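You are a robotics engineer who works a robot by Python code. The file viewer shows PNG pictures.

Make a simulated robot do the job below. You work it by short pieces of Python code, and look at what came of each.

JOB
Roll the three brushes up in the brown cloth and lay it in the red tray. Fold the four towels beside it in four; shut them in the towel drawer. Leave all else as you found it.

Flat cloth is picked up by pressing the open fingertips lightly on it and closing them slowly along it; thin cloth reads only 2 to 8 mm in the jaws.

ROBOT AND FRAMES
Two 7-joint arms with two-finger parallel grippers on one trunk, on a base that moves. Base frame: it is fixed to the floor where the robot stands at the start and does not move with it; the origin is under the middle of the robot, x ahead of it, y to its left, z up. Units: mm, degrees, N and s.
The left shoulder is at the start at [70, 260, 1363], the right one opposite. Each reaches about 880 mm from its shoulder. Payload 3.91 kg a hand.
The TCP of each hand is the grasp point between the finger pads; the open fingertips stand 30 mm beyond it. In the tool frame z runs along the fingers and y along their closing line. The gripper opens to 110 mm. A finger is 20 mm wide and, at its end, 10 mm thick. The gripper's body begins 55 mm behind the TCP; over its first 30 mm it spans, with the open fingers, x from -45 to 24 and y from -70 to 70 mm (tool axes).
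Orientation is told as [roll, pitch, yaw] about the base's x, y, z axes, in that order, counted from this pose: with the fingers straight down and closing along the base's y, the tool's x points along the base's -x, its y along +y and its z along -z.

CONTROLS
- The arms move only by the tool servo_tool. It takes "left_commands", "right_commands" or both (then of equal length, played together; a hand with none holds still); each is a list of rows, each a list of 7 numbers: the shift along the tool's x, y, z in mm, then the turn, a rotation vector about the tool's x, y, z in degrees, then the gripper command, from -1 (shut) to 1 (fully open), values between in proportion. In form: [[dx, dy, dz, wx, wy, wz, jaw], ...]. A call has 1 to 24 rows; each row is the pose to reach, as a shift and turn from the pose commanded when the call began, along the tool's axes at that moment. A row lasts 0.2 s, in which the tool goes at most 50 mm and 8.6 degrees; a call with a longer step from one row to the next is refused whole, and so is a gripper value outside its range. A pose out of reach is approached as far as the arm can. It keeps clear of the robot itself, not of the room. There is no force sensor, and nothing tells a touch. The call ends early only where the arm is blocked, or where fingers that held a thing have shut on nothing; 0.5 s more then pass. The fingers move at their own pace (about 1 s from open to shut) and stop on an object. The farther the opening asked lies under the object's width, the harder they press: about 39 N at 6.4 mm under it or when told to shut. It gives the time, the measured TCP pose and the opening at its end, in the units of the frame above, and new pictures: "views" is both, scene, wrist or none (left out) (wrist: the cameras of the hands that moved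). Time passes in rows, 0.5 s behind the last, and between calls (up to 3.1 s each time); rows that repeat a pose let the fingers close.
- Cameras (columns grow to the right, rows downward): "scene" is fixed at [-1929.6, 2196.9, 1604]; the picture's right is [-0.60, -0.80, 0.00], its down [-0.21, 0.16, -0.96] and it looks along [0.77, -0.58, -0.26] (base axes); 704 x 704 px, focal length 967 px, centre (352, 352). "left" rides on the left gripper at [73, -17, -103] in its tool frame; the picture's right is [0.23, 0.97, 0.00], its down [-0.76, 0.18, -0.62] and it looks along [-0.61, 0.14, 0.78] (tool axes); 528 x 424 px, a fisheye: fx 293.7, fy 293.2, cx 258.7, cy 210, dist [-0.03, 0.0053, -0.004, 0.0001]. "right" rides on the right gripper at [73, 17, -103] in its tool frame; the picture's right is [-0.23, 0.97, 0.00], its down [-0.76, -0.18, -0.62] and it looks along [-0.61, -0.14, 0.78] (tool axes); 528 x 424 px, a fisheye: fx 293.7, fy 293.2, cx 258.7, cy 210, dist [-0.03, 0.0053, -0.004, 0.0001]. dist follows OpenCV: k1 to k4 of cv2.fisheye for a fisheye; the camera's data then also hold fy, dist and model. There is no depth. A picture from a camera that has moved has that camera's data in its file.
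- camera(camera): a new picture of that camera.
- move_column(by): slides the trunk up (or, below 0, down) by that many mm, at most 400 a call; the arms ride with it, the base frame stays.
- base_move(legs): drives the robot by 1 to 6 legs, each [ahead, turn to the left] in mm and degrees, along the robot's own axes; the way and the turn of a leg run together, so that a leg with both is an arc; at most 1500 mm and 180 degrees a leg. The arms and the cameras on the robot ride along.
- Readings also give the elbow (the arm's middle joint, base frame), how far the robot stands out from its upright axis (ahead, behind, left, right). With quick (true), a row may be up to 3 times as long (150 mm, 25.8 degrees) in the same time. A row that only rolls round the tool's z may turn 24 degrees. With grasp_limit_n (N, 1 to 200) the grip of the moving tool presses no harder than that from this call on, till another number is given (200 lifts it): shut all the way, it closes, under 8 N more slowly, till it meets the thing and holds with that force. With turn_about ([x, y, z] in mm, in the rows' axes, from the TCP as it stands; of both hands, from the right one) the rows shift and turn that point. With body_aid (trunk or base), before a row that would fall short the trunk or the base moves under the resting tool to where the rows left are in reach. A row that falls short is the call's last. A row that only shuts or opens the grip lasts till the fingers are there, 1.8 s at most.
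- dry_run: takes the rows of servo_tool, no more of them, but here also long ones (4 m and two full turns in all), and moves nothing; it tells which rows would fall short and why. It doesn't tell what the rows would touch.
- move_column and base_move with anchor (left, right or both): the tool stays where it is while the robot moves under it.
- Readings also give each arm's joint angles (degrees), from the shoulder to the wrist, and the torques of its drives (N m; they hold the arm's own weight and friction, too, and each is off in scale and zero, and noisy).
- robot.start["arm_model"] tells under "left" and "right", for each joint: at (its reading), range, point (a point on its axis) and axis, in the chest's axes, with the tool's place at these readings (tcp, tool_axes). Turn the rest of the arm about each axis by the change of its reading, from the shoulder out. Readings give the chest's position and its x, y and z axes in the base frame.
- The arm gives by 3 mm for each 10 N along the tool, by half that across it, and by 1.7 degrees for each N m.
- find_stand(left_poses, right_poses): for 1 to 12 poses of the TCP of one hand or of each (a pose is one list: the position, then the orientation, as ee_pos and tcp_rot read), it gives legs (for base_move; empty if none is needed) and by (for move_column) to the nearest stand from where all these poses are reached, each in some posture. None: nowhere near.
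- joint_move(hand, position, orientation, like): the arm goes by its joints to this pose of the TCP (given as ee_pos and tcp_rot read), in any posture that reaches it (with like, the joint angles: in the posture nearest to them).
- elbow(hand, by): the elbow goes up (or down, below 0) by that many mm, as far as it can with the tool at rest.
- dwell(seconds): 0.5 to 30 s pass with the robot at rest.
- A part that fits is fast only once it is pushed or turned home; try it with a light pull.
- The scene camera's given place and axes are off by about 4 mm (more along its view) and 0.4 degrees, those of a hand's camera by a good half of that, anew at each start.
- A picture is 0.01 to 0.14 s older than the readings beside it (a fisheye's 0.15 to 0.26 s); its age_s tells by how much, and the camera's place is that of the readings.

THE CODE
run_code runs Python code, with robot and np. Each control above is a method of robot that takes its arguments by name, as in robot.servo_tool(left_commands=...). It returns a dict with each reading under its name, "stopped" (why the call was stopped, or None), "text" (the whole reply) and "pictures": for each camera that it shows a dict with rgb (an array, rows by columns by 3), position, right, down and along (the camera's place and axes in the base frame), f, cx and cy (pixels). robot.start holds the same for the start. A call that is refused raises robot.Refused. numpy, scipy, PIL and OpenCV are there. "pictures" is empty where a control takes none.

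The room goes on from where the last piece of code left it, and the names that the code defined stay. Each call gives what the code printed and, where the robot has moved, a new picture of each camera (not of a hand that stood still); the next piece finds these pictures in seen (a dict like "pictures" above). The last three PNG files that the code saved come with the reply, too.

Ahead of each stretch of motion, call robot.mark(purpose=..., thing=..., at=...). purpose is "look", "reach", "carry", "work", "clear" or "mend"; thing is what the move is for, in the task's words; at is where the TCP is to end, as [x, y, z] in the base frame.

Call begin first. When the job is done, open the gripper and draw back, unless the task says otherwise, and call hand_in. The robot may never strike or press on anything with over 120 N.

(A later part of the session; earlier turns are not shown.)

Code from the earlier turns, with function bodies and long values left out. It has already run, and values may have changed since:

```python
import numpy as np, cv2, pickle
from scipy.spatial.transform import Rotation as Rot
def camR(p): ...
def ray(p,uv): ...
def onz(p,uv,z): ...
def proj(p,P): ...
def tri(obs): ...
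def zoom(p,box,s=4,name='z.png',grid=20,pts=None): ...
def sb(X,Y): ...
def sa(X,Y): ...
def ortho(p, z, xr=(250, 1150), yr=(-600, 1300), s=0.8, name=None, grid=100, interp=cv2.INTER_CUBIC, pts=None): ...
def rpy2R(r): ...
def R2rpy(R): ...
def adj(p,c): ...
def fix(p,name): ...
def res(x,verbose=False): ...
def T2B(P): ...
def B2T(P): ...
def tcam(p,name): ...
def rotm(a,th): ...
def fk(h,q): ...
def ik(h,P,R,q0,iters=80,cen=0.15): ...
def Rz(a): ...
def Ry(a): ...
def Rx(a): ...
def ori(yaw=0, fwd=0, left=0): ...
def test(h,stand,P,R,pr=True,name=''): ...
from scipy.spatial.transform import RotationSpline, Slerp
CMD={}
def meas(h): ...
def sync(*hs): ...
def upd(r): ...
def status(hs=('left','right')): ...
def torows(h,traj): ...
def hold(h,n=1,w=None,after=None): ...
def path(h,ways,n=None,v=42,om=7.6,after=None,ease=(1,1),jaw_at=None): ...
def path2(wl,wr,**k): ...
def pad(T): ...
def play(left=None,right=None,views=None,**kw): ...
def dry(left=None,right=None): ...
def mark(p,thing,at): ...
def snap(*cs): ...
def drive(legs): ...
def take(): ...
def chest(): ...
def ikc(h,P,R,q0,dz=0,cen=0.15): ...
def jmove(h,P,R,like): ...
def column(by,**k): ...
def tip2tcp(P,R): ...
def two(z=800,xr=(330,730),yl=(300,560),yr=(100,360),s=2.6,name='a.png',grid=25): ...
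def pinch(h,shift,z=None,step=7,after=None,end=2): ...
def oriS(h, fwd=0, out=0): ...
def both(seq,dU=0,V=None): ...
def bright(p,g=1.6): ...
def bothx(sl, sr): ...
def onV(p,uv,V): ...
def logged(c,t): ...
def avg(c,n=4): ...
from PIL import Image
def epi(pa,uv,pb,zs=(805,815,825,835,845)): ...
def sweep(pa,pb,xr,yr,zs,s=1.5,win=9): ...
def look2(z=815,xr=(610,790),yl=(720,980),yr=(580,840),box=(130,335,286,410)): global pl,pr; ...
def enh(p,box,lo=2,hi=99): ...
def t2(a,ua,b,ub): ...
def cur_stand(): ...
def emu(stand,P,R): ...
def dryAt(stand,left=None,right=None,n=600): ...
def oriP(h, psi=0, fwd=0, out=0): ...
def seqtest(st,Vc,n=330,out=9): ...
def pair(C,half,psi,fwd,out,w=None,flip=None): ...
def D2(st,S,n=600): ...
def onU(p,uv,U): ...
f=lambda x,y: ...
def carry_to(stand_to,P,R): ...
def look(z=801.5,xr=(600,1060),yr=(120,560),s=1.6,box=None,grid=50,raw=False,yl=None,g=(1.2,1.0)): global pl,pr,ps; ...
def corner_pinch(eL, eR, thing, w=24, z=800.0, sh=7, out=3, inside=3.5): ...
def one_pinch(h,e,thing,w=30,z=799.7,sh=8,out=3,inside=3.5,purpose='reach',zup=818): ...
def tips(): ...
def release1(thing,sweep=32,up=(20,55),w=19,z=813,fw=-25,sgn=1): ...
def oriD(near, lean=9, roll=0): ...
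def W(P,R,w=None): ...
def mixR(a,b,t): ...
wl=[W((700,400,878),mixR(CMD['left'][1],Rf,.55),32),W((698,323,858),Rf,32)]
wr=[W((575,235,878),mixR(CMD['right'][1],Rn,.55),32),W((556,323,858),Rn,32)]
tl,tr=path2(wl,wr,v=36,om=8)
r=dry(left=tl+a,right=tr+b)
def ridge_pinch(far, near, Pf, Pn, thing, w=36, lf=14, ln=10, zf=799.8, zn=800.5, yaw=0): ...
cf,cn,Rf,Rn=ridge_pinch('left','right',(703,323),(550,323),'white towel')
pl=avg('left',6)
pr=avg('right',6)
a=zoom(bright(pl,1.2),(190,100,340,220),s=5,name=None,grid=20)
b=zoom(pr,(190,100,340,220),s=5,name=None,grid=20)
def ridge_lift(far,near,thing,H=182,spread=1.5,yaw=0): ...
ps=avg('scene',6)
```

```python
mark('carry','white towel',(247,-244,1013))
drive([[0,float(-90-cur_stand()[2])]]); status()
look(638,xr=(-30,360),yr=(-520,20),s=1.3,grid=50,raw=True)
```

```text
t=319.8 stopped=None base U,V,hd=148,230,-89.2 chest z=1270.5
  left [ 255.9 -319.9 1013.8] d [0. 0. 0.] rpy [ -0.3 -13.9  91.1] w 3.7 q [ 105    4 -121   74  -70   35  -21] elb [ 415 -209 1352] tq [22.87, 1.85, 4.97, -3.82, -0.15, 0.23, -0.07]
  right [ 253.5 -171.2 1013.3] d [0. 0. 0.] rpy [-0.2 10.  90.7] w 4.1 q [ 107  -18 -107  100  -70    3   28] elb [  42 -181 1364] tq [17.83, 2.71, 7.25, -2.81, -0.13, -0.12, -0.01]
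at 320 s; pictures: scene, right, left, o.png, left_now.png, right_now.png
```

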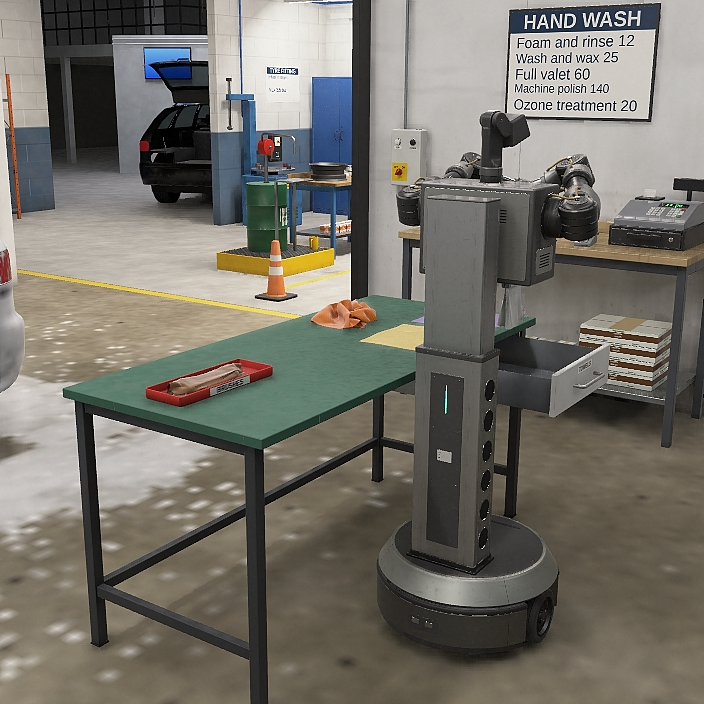

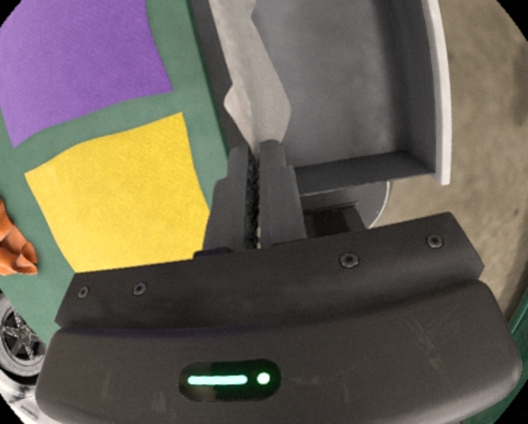

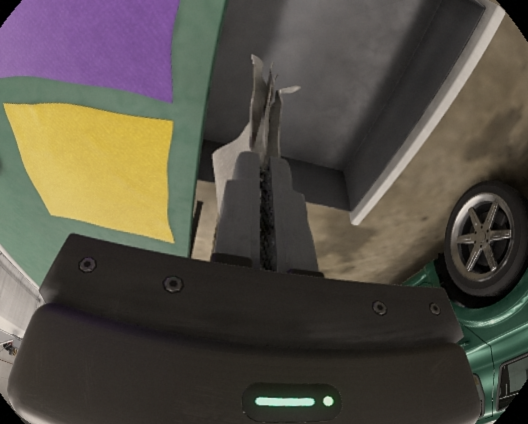

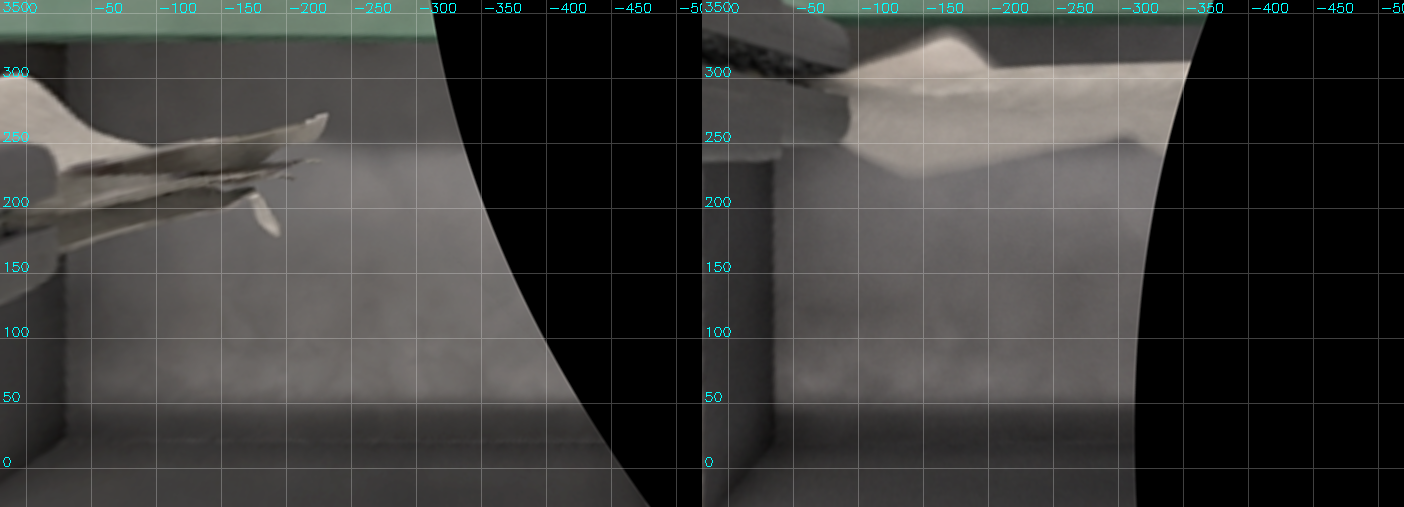

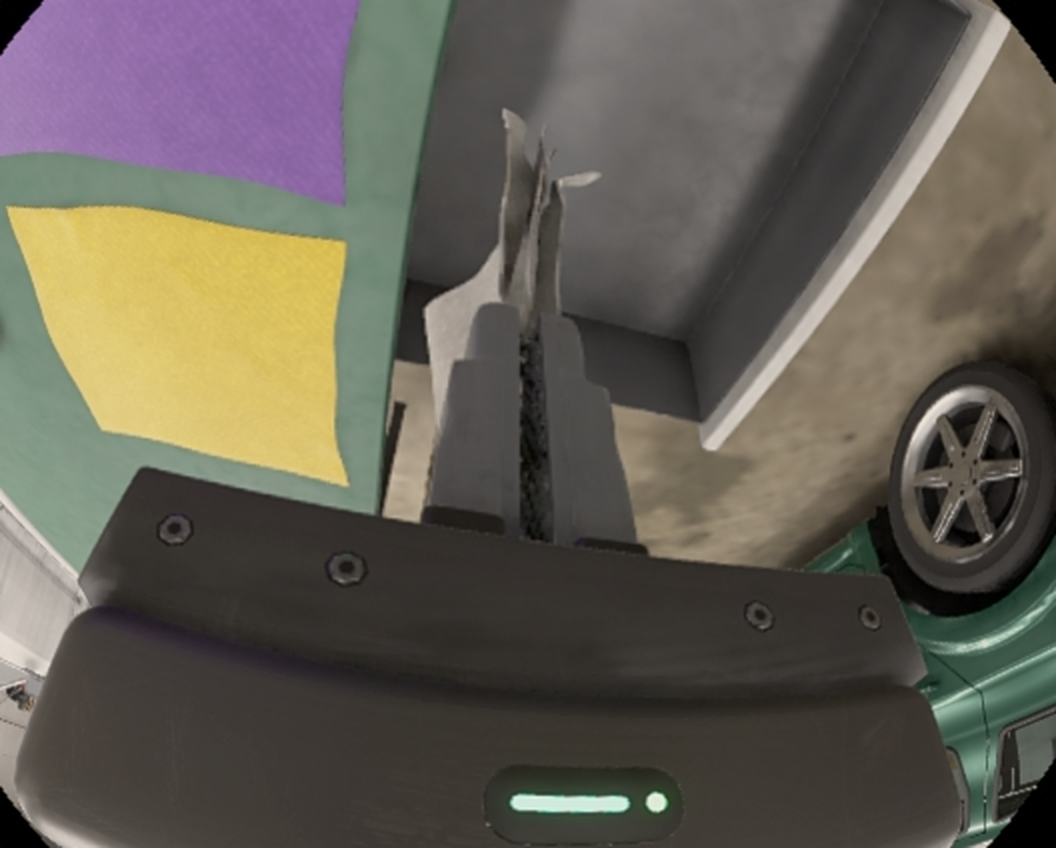

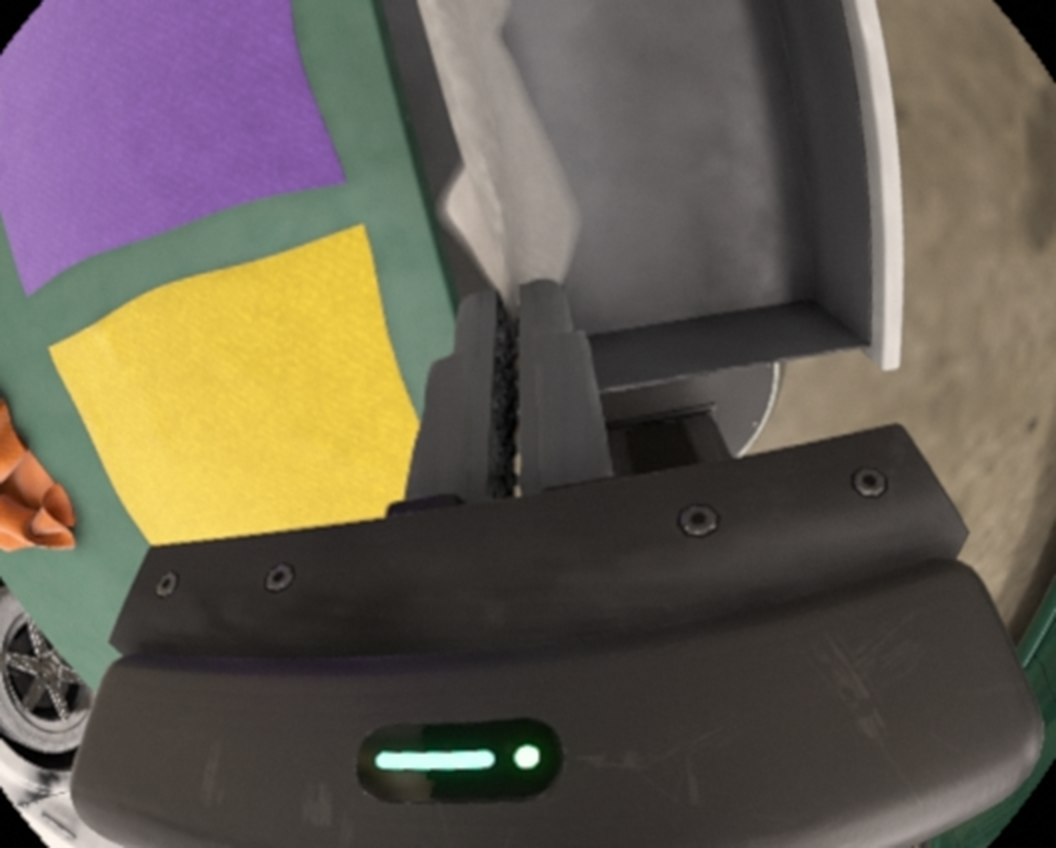

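```python
h2=lambda x,y:(x/2-.25,y/2-.25)
print('floor corner',t2(pl,h2(687,341),pr,h2(812,301)))
print('wall top',t2(pl,h2(698,421),pr,h2(868,345)))
print('panel top outer',t2(pl,h2(716,449),pr,h2(900,368)))
print('yellow corner',t2(pl,h2(346,241),pr,h2(363,225)),'purple',t2(pl,h2(345,206),pr,h2(345,181)))
print('yellow far',t2(pl,h2(8,207),pr,h2(50,348)))
print('floor line front',np.round(onz(pl,np.array([h2(700,310),h2(800,120),h2(878,8)]),637)))
print('wheel foot',np.round(onz(pl,np.array([h2(905,385),h2(930,372),h2(890,440)]),0)))
print('far wall top',np.round(onz(pl,np.array([h2(968,14)]),745)))
```

```text
floor corner (array([ 22.1, -34. , 639.1]), np.float64(0.7))
wall top (array([ 25.8, -36.7, 753. ]), np.float64(2.1))
panel top outer (array([  1.6, -21.4, 769.4]), np.float64(1.0))
yellow corner (array([ 349. , -191.8,  803.6]), np.float64(0.5)) purple (array([ 350.7, -219.9,  806.8]), np.float64(0.2))
yellow far (array([ 647.8, -187.7,  802. ]), np.float64(0.5))
floor line front [[  29.  -78.  637.]
 [  37. -308.  637.]
 [  20. -436.  637.]]
wheel foot [[-1099.   417.     0.]
 [-1148.   335.     0.]
 [-1262.   669.     0.]]
far wall top [[  19. -468.  745.]]
at 320 s; pictures: none, as the robot has not moved
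```

```python
def rigid():
    """returns f(C,yaw,tilt,w) -> (left,right) way-points; yaw turns the pair as it is now, tilt is about the V axis (fingers towards +U)"""
    T=tips(); C0=(T[0]+T[1])/2; Rs=[CMD[h][1].copy() for h in('left','right')]
    a=T[0]-T[1]; ang=np.degrees(np.arctan2(a[1],a[0]))
    def f(C,yaw=0,tilt=0,w=None):
        M=Ry(-tilt)@Rz(yaw)
        return [W(np.array(C,float)+M@(t-C0),M@R,w) for t,R in zip(T,Rs)]
    return f,C0,ang
def run2(S,after=(None,None),**k):
    return path2([s[0] for s in S],[s[1] for s in S],after=after,**k)
f,C0,ang=rigid(); print(C0,ang); y=-90-ang; Vd=-186; zf=638
S=[f((250,-205,905),y,6),f((279,Vd,810),y,19),f((283,Vd,zf+146),y,22)]
tl,tr=run2(S,v=34)
S2=[f((238,Vd,zf+128),y,18),f((183,Vd,zf+77),y,8),f((132,Vd,zf+24),y,1),f((120,Vd,zf+17),y,0)]
a,b=run2(S2,after=(tl,tr),v=22); tl+=a; tr+=b
a,b=run2([f((100,Vd,zf+17),y,-8,20),f((130,Vd,zf+120),y,-5,24),f((200,Vd,880),y,0,24)],after=(tl,tr))
r=dry(left=tl+a,right=tr+b)
if 'every row' in r['text']:
    mark('carry','white towel',(120,Vd,zf+47)); play(left=tl,right=tr); status()
    look(645,xr=(0,340),yr=(-320,-40),s=2.2,grid=25,raw=True,g=(1.3,1.2))
```

```text
[ 254.8 -244.5  984.2] -89.03604302406545
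left hand would fall short: row 14, 15, 16, 17, 18 (row 14: the arm would meet the robot's body; short by 19.0 mm and 2.0 degrees; another posture of the arm reaches the last pose; with body_aid the robot looks for a place from which the rows are in reach)
at 320 s; pictures: scene
```

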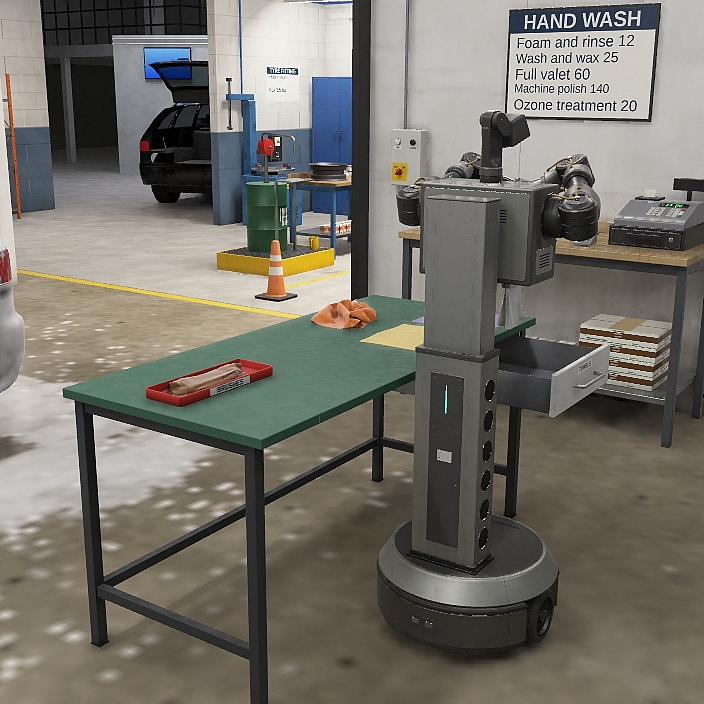

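```python
st=cur_stand()
full=S+S2+[f((100,Vd,zf+17),y,-8,20),f((130,Vd,zf+120),y,-5,24),f((200,Vd,880),y,0,24)]
for dz in (-50,-80,-110):
    print(dz); D2((st[0],st[1],st[2],st[3]+dz),full,400)
```

```text
-50
every row is in reach
-80
every row is in reach
-110
every row is in reach
at 320 s; pictures: scene
```

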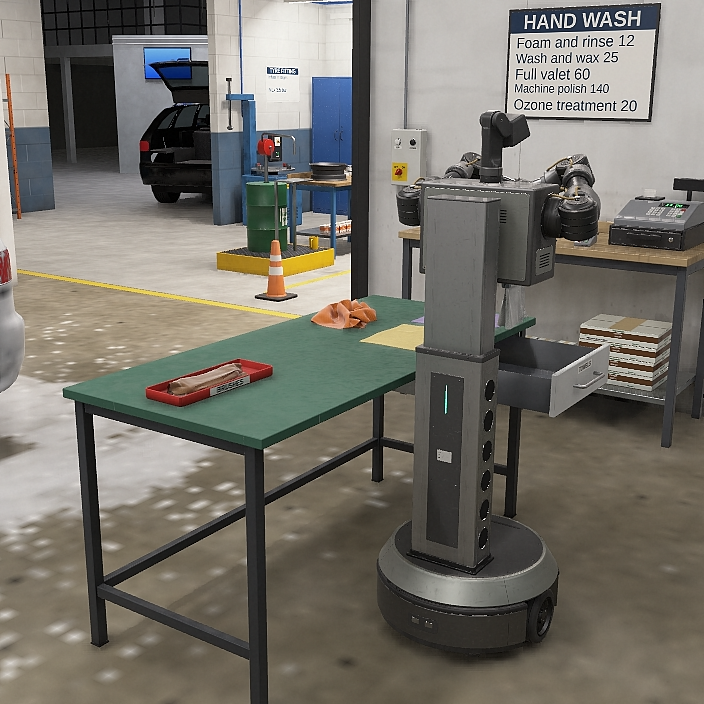

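```python
mark('carry','white towel',(120,Vd,zf+47))
column(-65)
f,C0,ang=rigid(); print(C0,ang); y=-90-ang
S=[f((264,-200,850),y,12),f((280,Vd,805),y,20),f((283,Vd,zf+146),y,22)]
tl,tr=run2(S,v=32)
S2=[f((238,Vd,zf+128),y,18),f((183,Vd,zf+77),y,8),f((132,Vd,zf+24),y,1),f((120,Vd,zf+17),y,0)]
a,b=run2(S2,after=(tl,tr),v=22); tl+=a; tr+=b
a,b=run2([f((100,Vd,zf+17),y,-8,20),f((130,Vd,zf+120),y,-5,24),f((200,Vd,880),y,0,24)],after=(tl,tr))
r=dry(left=tl+a,right=tr+b)
if 'every row' in r['text']:
    play(left=tl,right=tr); status()
    look(645,xr=(0,340),yr=(-320,-40),s=2.2,grid=25,raw=True,g=(1.3,1.2))
```

```text
[ 255.  -244.4  920.1] -88.8491213770617
every row is in reach
t=325.6 stopped=None base U,V,hd=148,230,-89.1 chest z=1206.1
  left [ 119.3 -260.7  683.7] d [-0.5  0.6 -0.8] rpy [ -0.4 -13.9  89.9] w 3.7 q [  70  -24 -138   33  -56   33  -21] elb [ 246 -150 1069] tq [20.67, -1.76, 2.23, -3.07, -0.3, 0.21, -0.04]
  right [ 119.8 -112.6  683.8] d [-0.1  0.1 -0.3] rpy [-0.2 10.  89.7] w 3.7 q [  69   -3 -125  102  -64  -37   17] elb [ -57 -189 1054] tq [16.37, -3.75, 6.4, 1.45, -0.01, -0.1, 0.03]
at 326 s; pictures: scene, right, left, o.png, left_now.png, right_now.png
```

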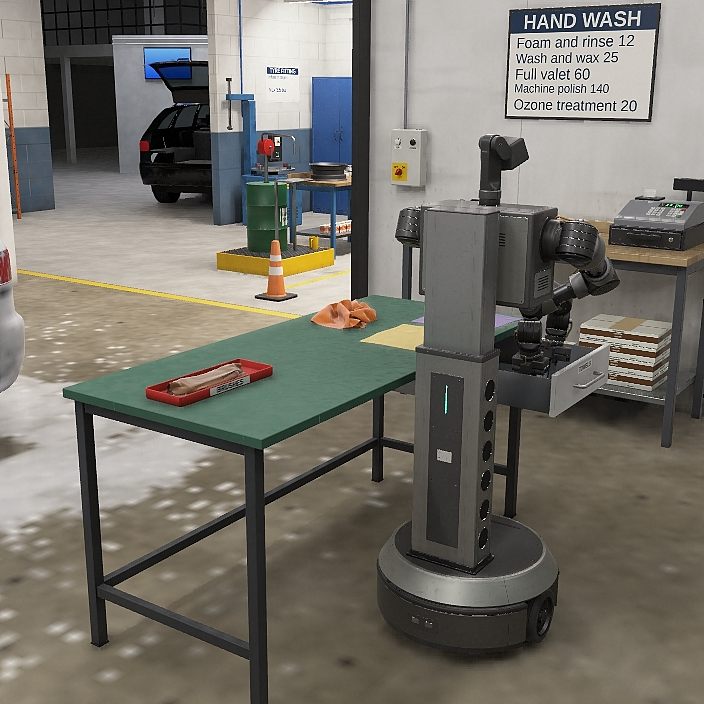

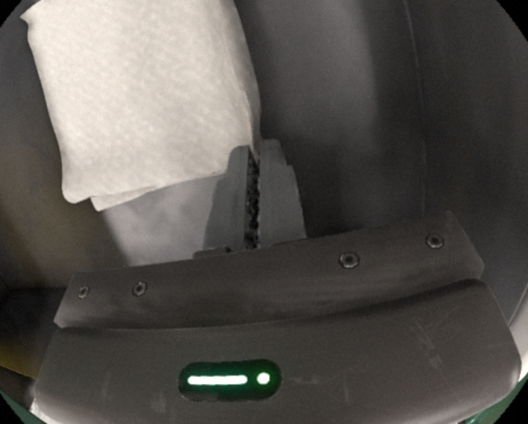

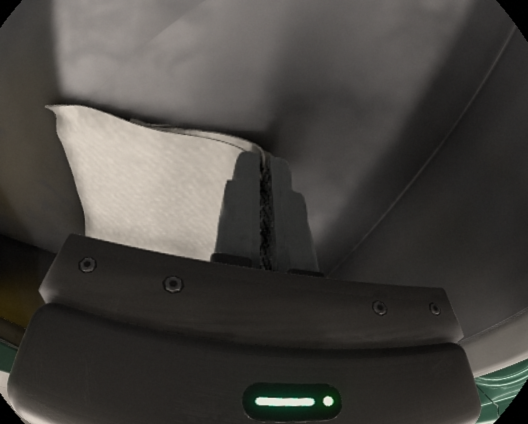

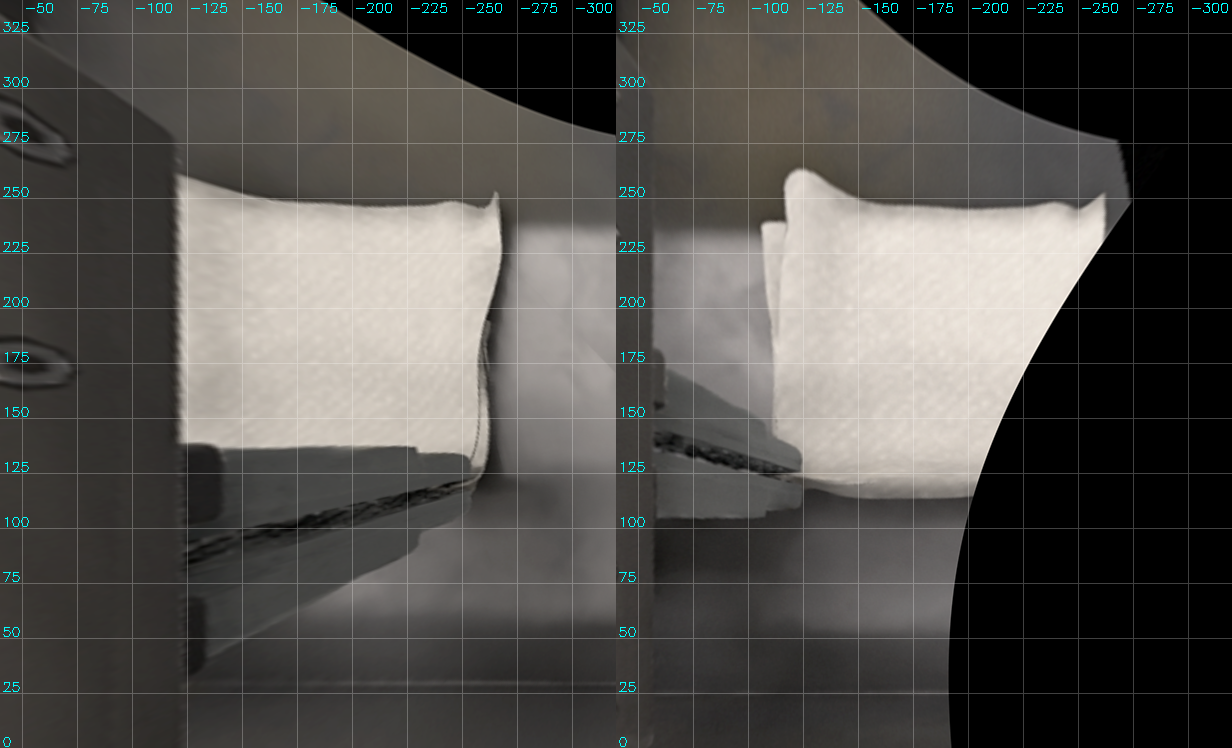

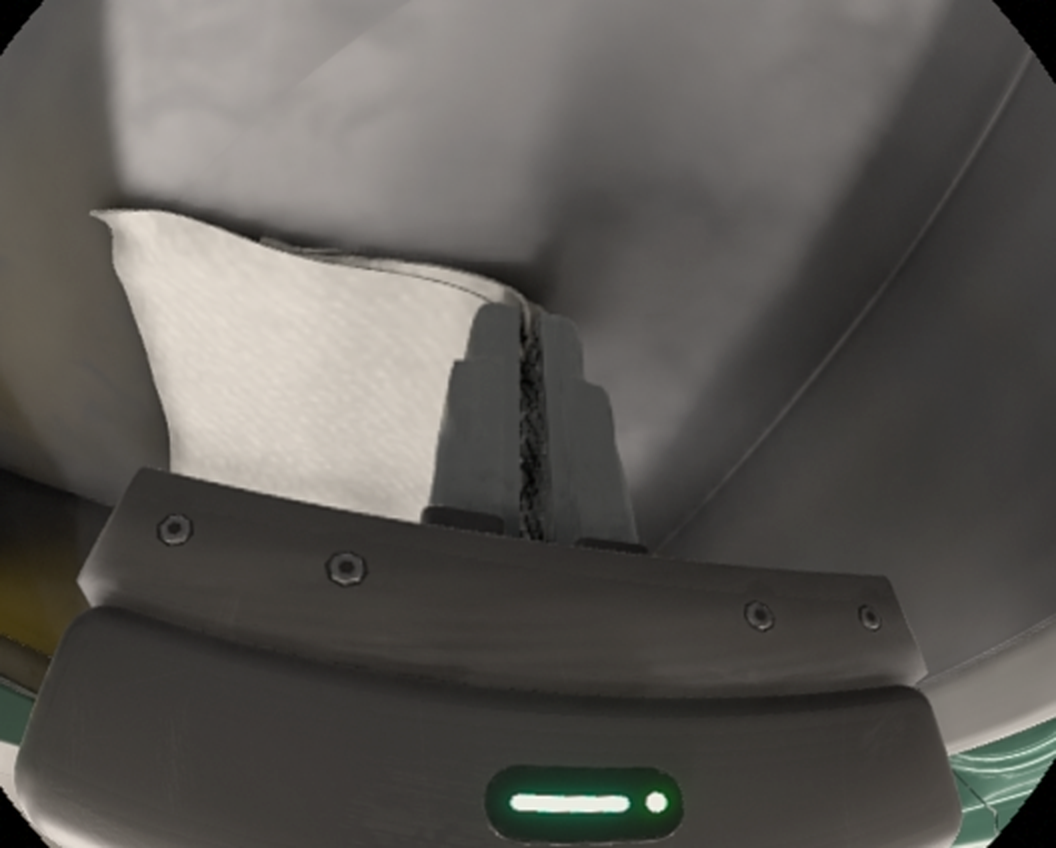

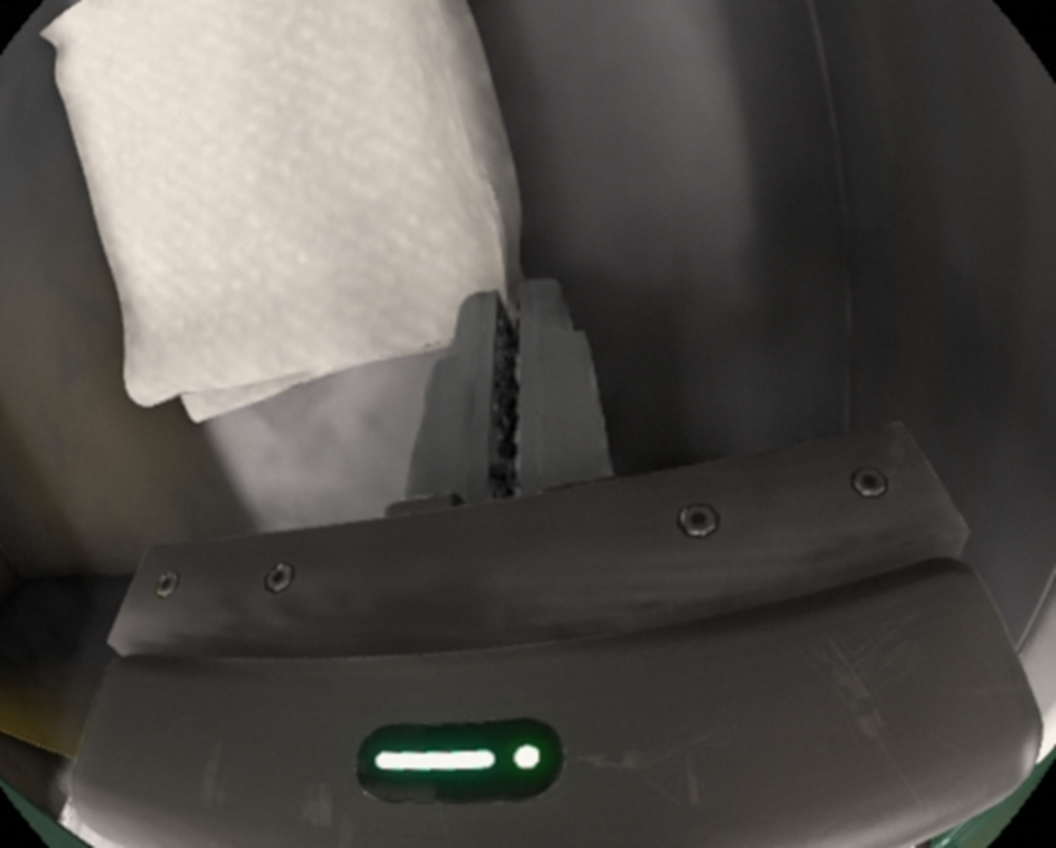

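```python
pl=avg('left',12); pr=avg('right',12)
a=zoom(bright(pl,1.6),(30,85,200,165),s=8,name=None,grid=20); b=zoom(bright(pr,1.3),(30,150,200,230),s=8,name=None,grid=20)
Image.fromarray(np.vstack([a,b])).save('/tmp/z.png')
print(t2(pl,h2(90,213),pr,h2(40,33)))
```

```text
(array([ 254.7, -263.5,  642.3]), np.float64(0.4))
at 326 s; pictures: z.png
```

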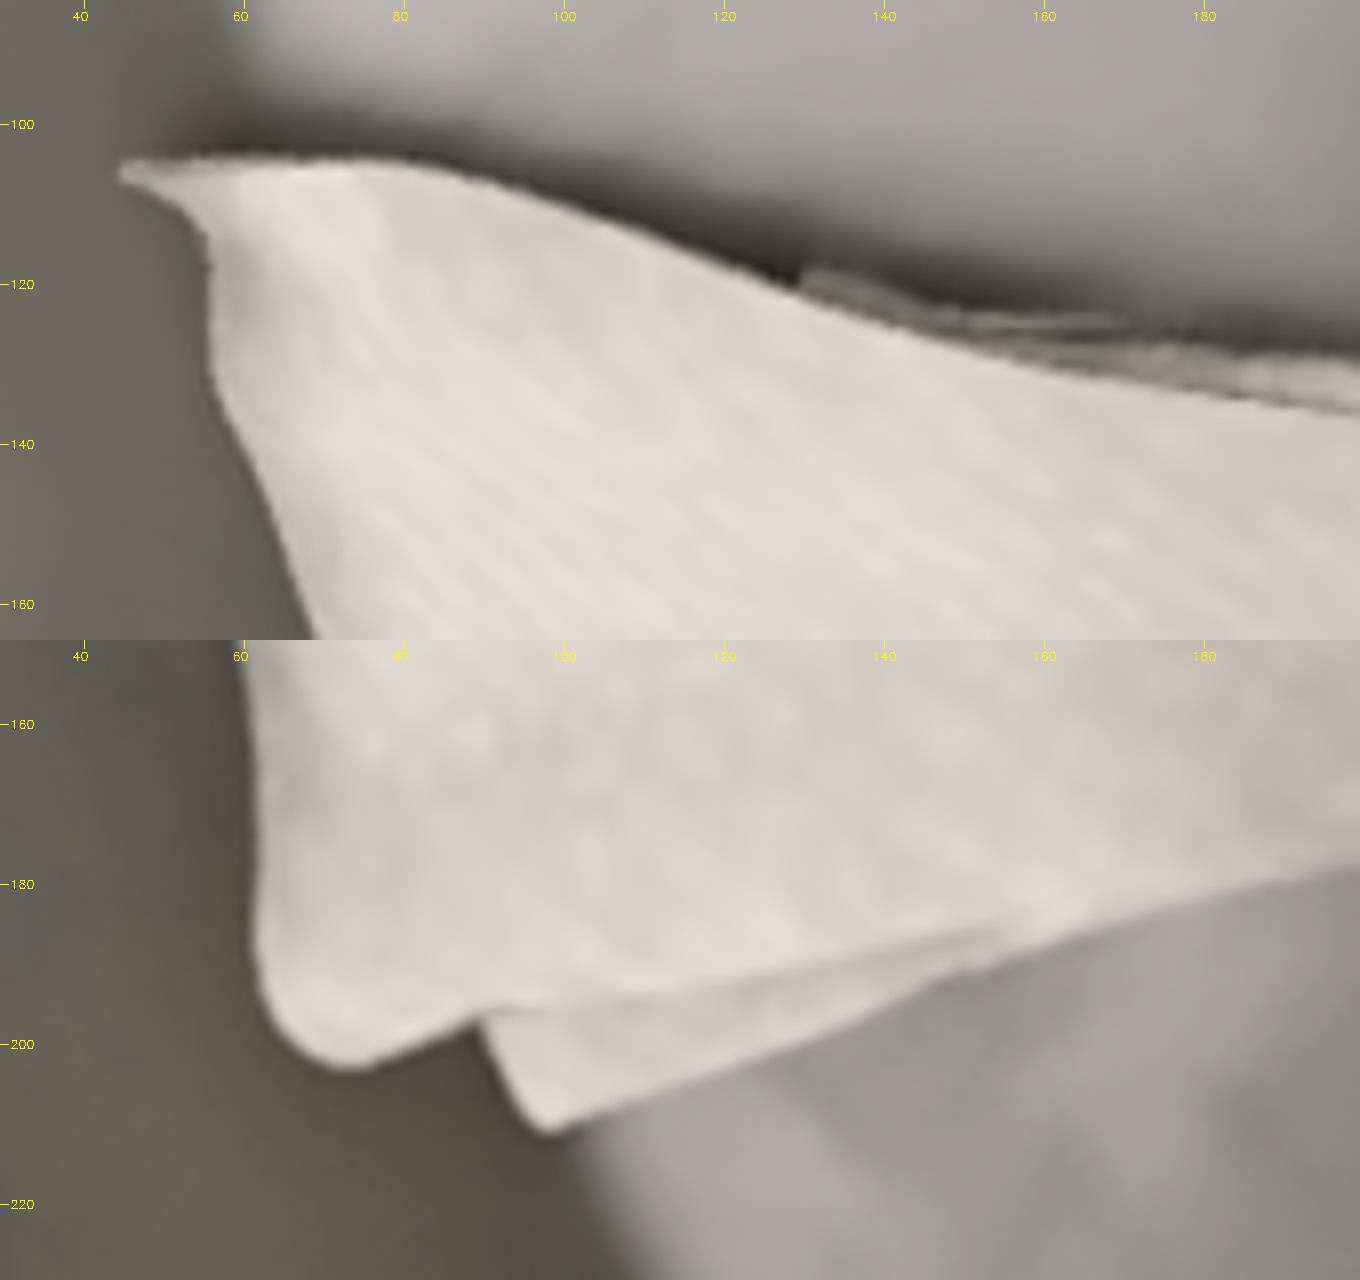

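```python
S=[f((112,Vd,690),y,-6),f((85,Vd,750),y,-14),f((50,Vd,782),y,-20)]
tl,tr=run2(S,v=22)
S2=[f((120,Vd,752),y,-14),f((178,Vd,705),y,2),f((226,Vd,660),y,15),f((236,Vd,652),y,18)]
a,b=run2(S2+[f((254,Vd,652),y,21,20),f((215,Vd,760),y,15,24)],after=(tl,tr),v=22)
r=dry(left=tl+a,right=tr+b)
if 'every row' in r['text']:
    mark('mend','white towel',(50,Vd,812)); play(left=tl,right=tr); status()
    look(645,xr=(0,340),yr=(-320,-40),s=2.2,grid=25,raw=True,g=(1.3,1.2))
```

```text
every row is in reach
t=327.9 stopped=None base U,V,hd=148,230,-89.1 chest z=1205.3
  left [  59.5 -261.4  809.6] d [-0.4 -0.1 -0.2] rpy [ 20.2 -13.   85. ] w 3.7 q [  81   -8 -109   64  -56   19  -18] elb [ 339 -205 1138] tq [21.16, -0.06, 7.21, -0.53, 0.41, 0.25, -0.08]
  right [  59.6 -113.   809.2] d [-0.3 -0.3 -0.2] rpy [20.2  9.5 93.3] w 3.7 q [  91  -15 -128  119  -77  -11   42] elb [  16 -204 1190] tq [16.37, -1.8, 5.47, 0.38, -0.66, 0.22, 0.02]
at 329 s; pictures: scene, right, left, o.png, left_now.png, right_now.png
```

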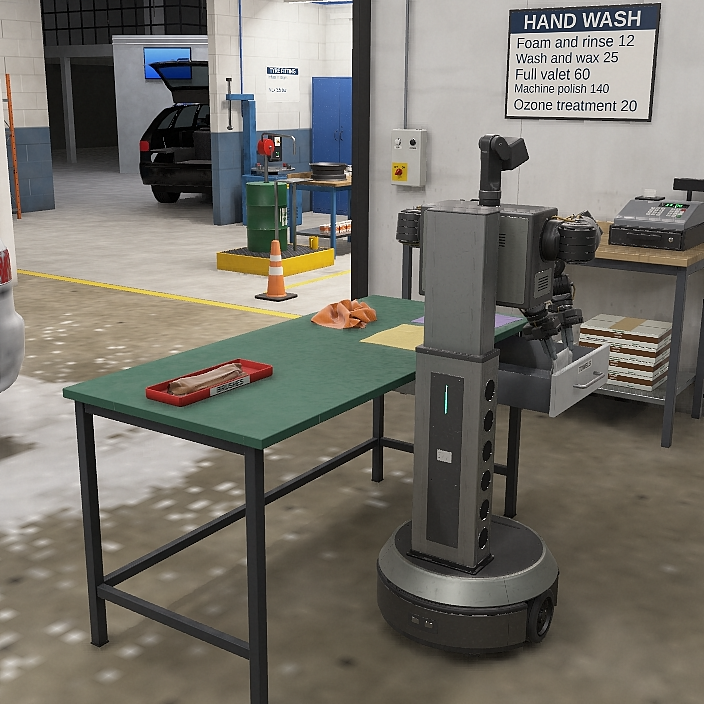

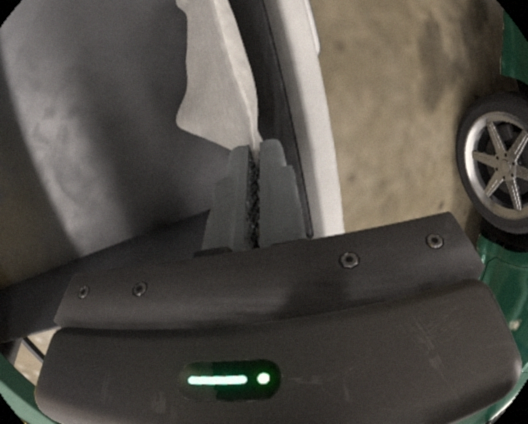

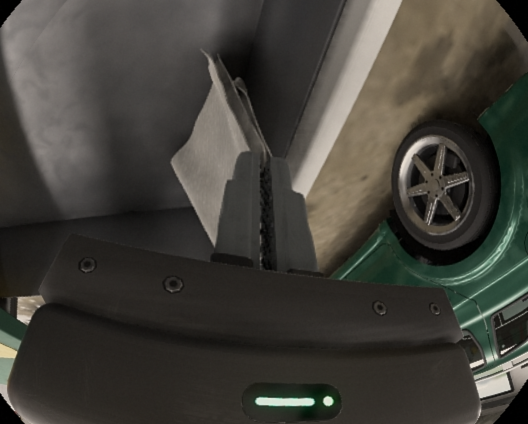

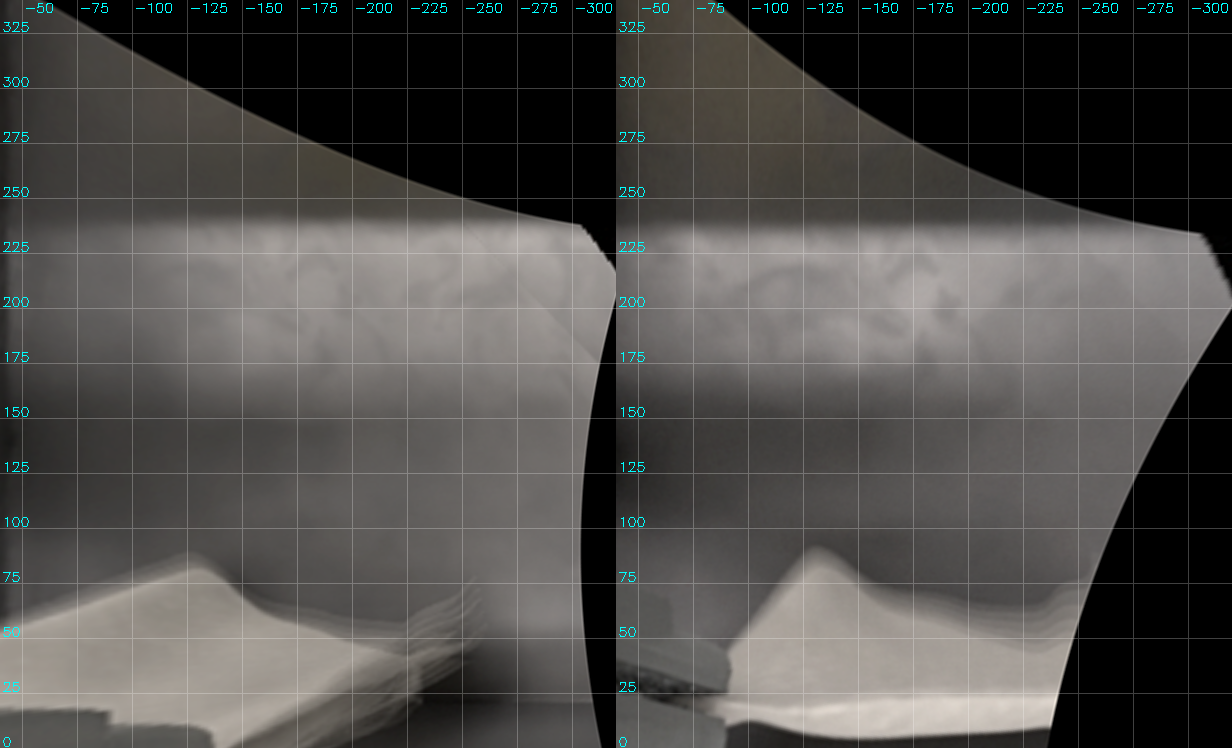

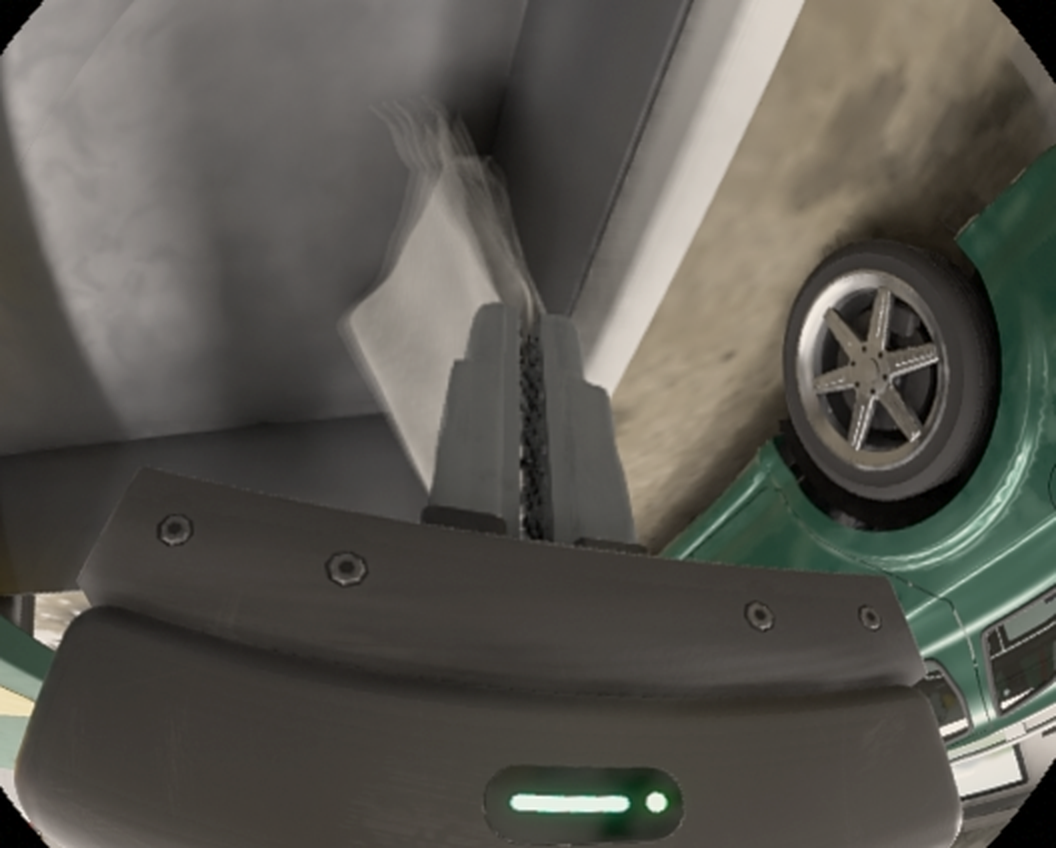

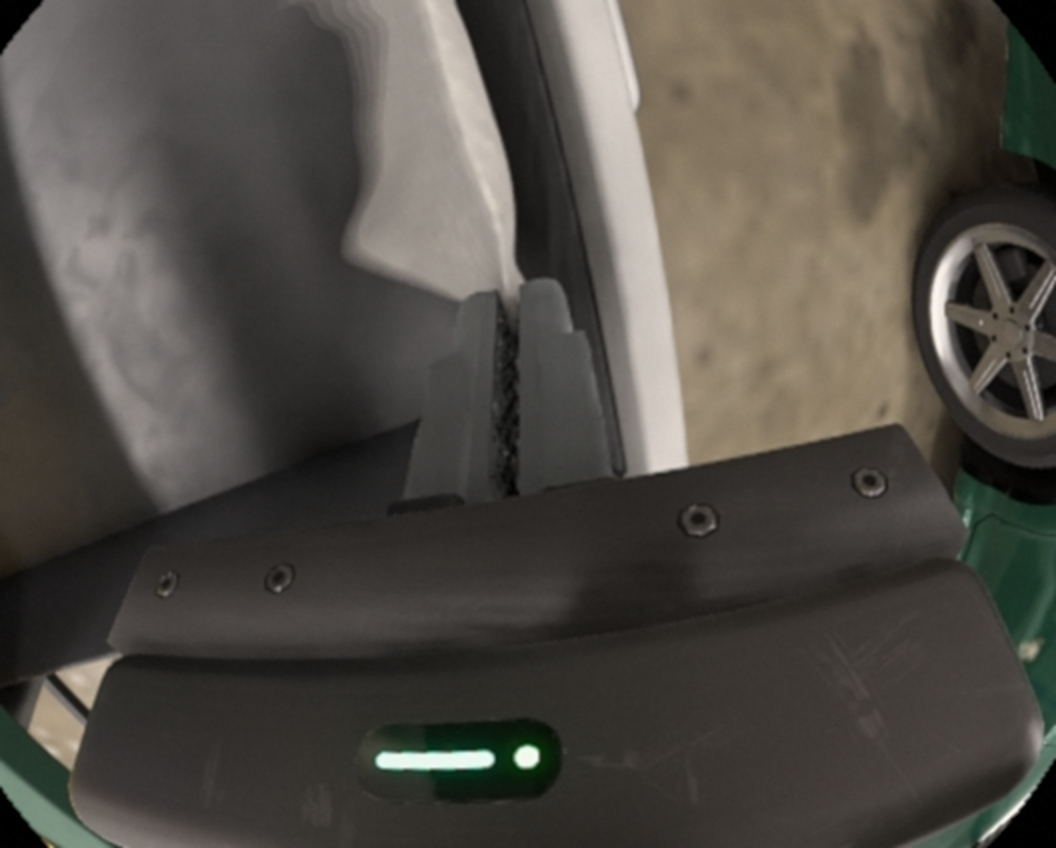

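```python
for i in range(25): robot.camera(camera='left')
pl=avg('left',6); print(robot.camera(camera='left')['time_s'] if 'time_s' in robot.camera(camera='left') else '')
zoom(bright(pl,1.7),(170,30,290,170),s=8,name='/tmp/z.png',grid=20);
```

```text
at 331 s; pictures: z.png
```

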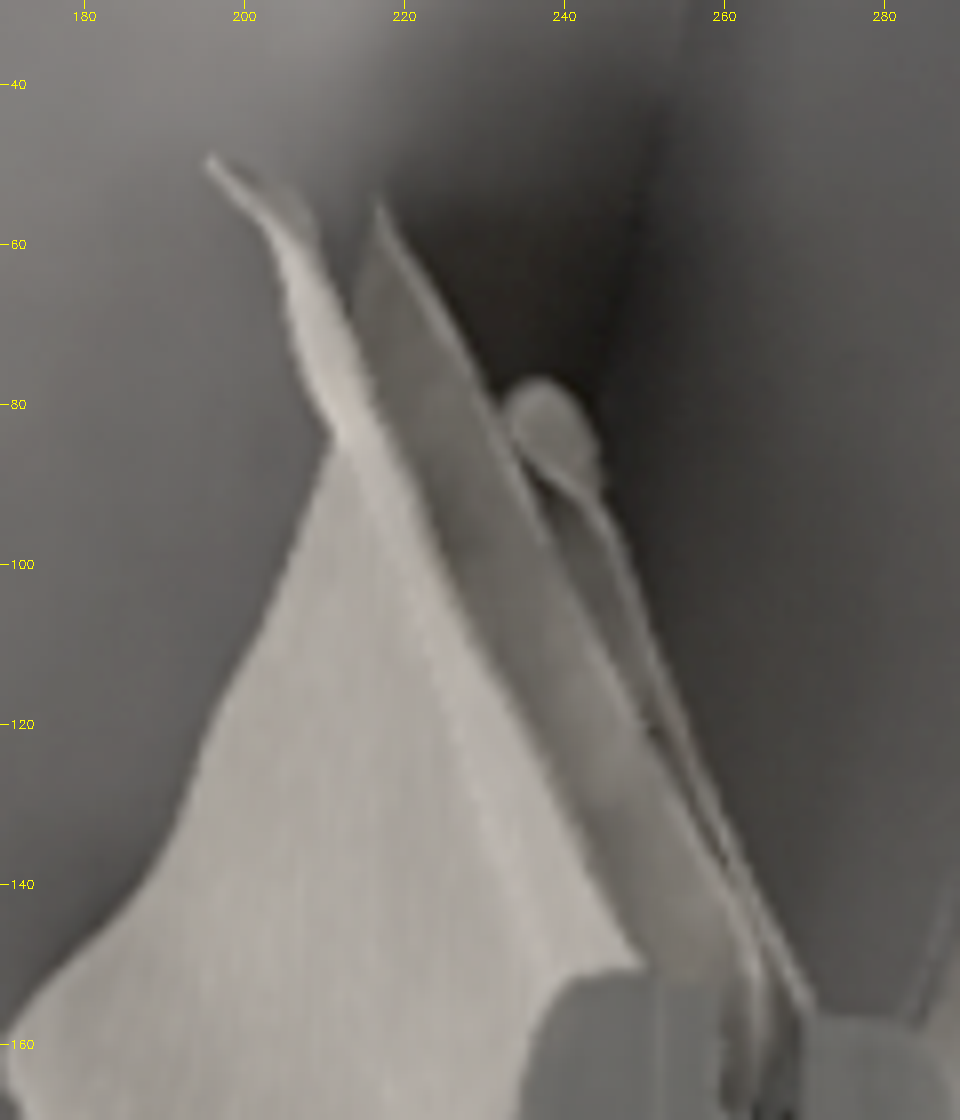

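```python
S2=[f((72,Vd,771),y,-20),f((132,Vd,752),y,-14),f((186,Vd,705),y,2),f((229,Vd,661),y,15),f((238,Vd,652),y,18)]
tl,tr=run2(S2,v=20)
r=dry(left=tl,right=tr)
if 'every row' in r['text']:
    mark('mend','white towel',(230,Vd,680)); play(left=tl,right=tr); status()
    look(645,xr=(40,300),yr=(-320,-60),s=2.6,grid=25,raw=True,g=(1.3,1.2))
```

```text
every row is in reach
t=334.3 stopped=None base U,V,hd=148,230,-89.1 chest z=1205.2
  left [ 228.  -261.3  679.3] d [-0.7 -0.  -0.7] rpy [-18.8 -13.3  94.5] w 3.7 q [  68  -21 -143   32  -71   28  -27] elb [ 261 -152 1055] tq [20.43, -2.03, 0.57, -3.91, -0.97, 0.23, -0.07]
  right [ 229.3 -113.1  678.9] d [ 0.3 -0.4 -0.8] rpy [-18.4   9.3  86.4] w 3.7 q [  65   -4 -122   95  -42  -39    1] elb [ -49 -176 1030] tq [16.23, -5.34, 6.96, 1.57, 0.72, -0.12, -0.03]
at 334 s; pictures: scene, right, left, o.png, left_now.png, right_now.png
```

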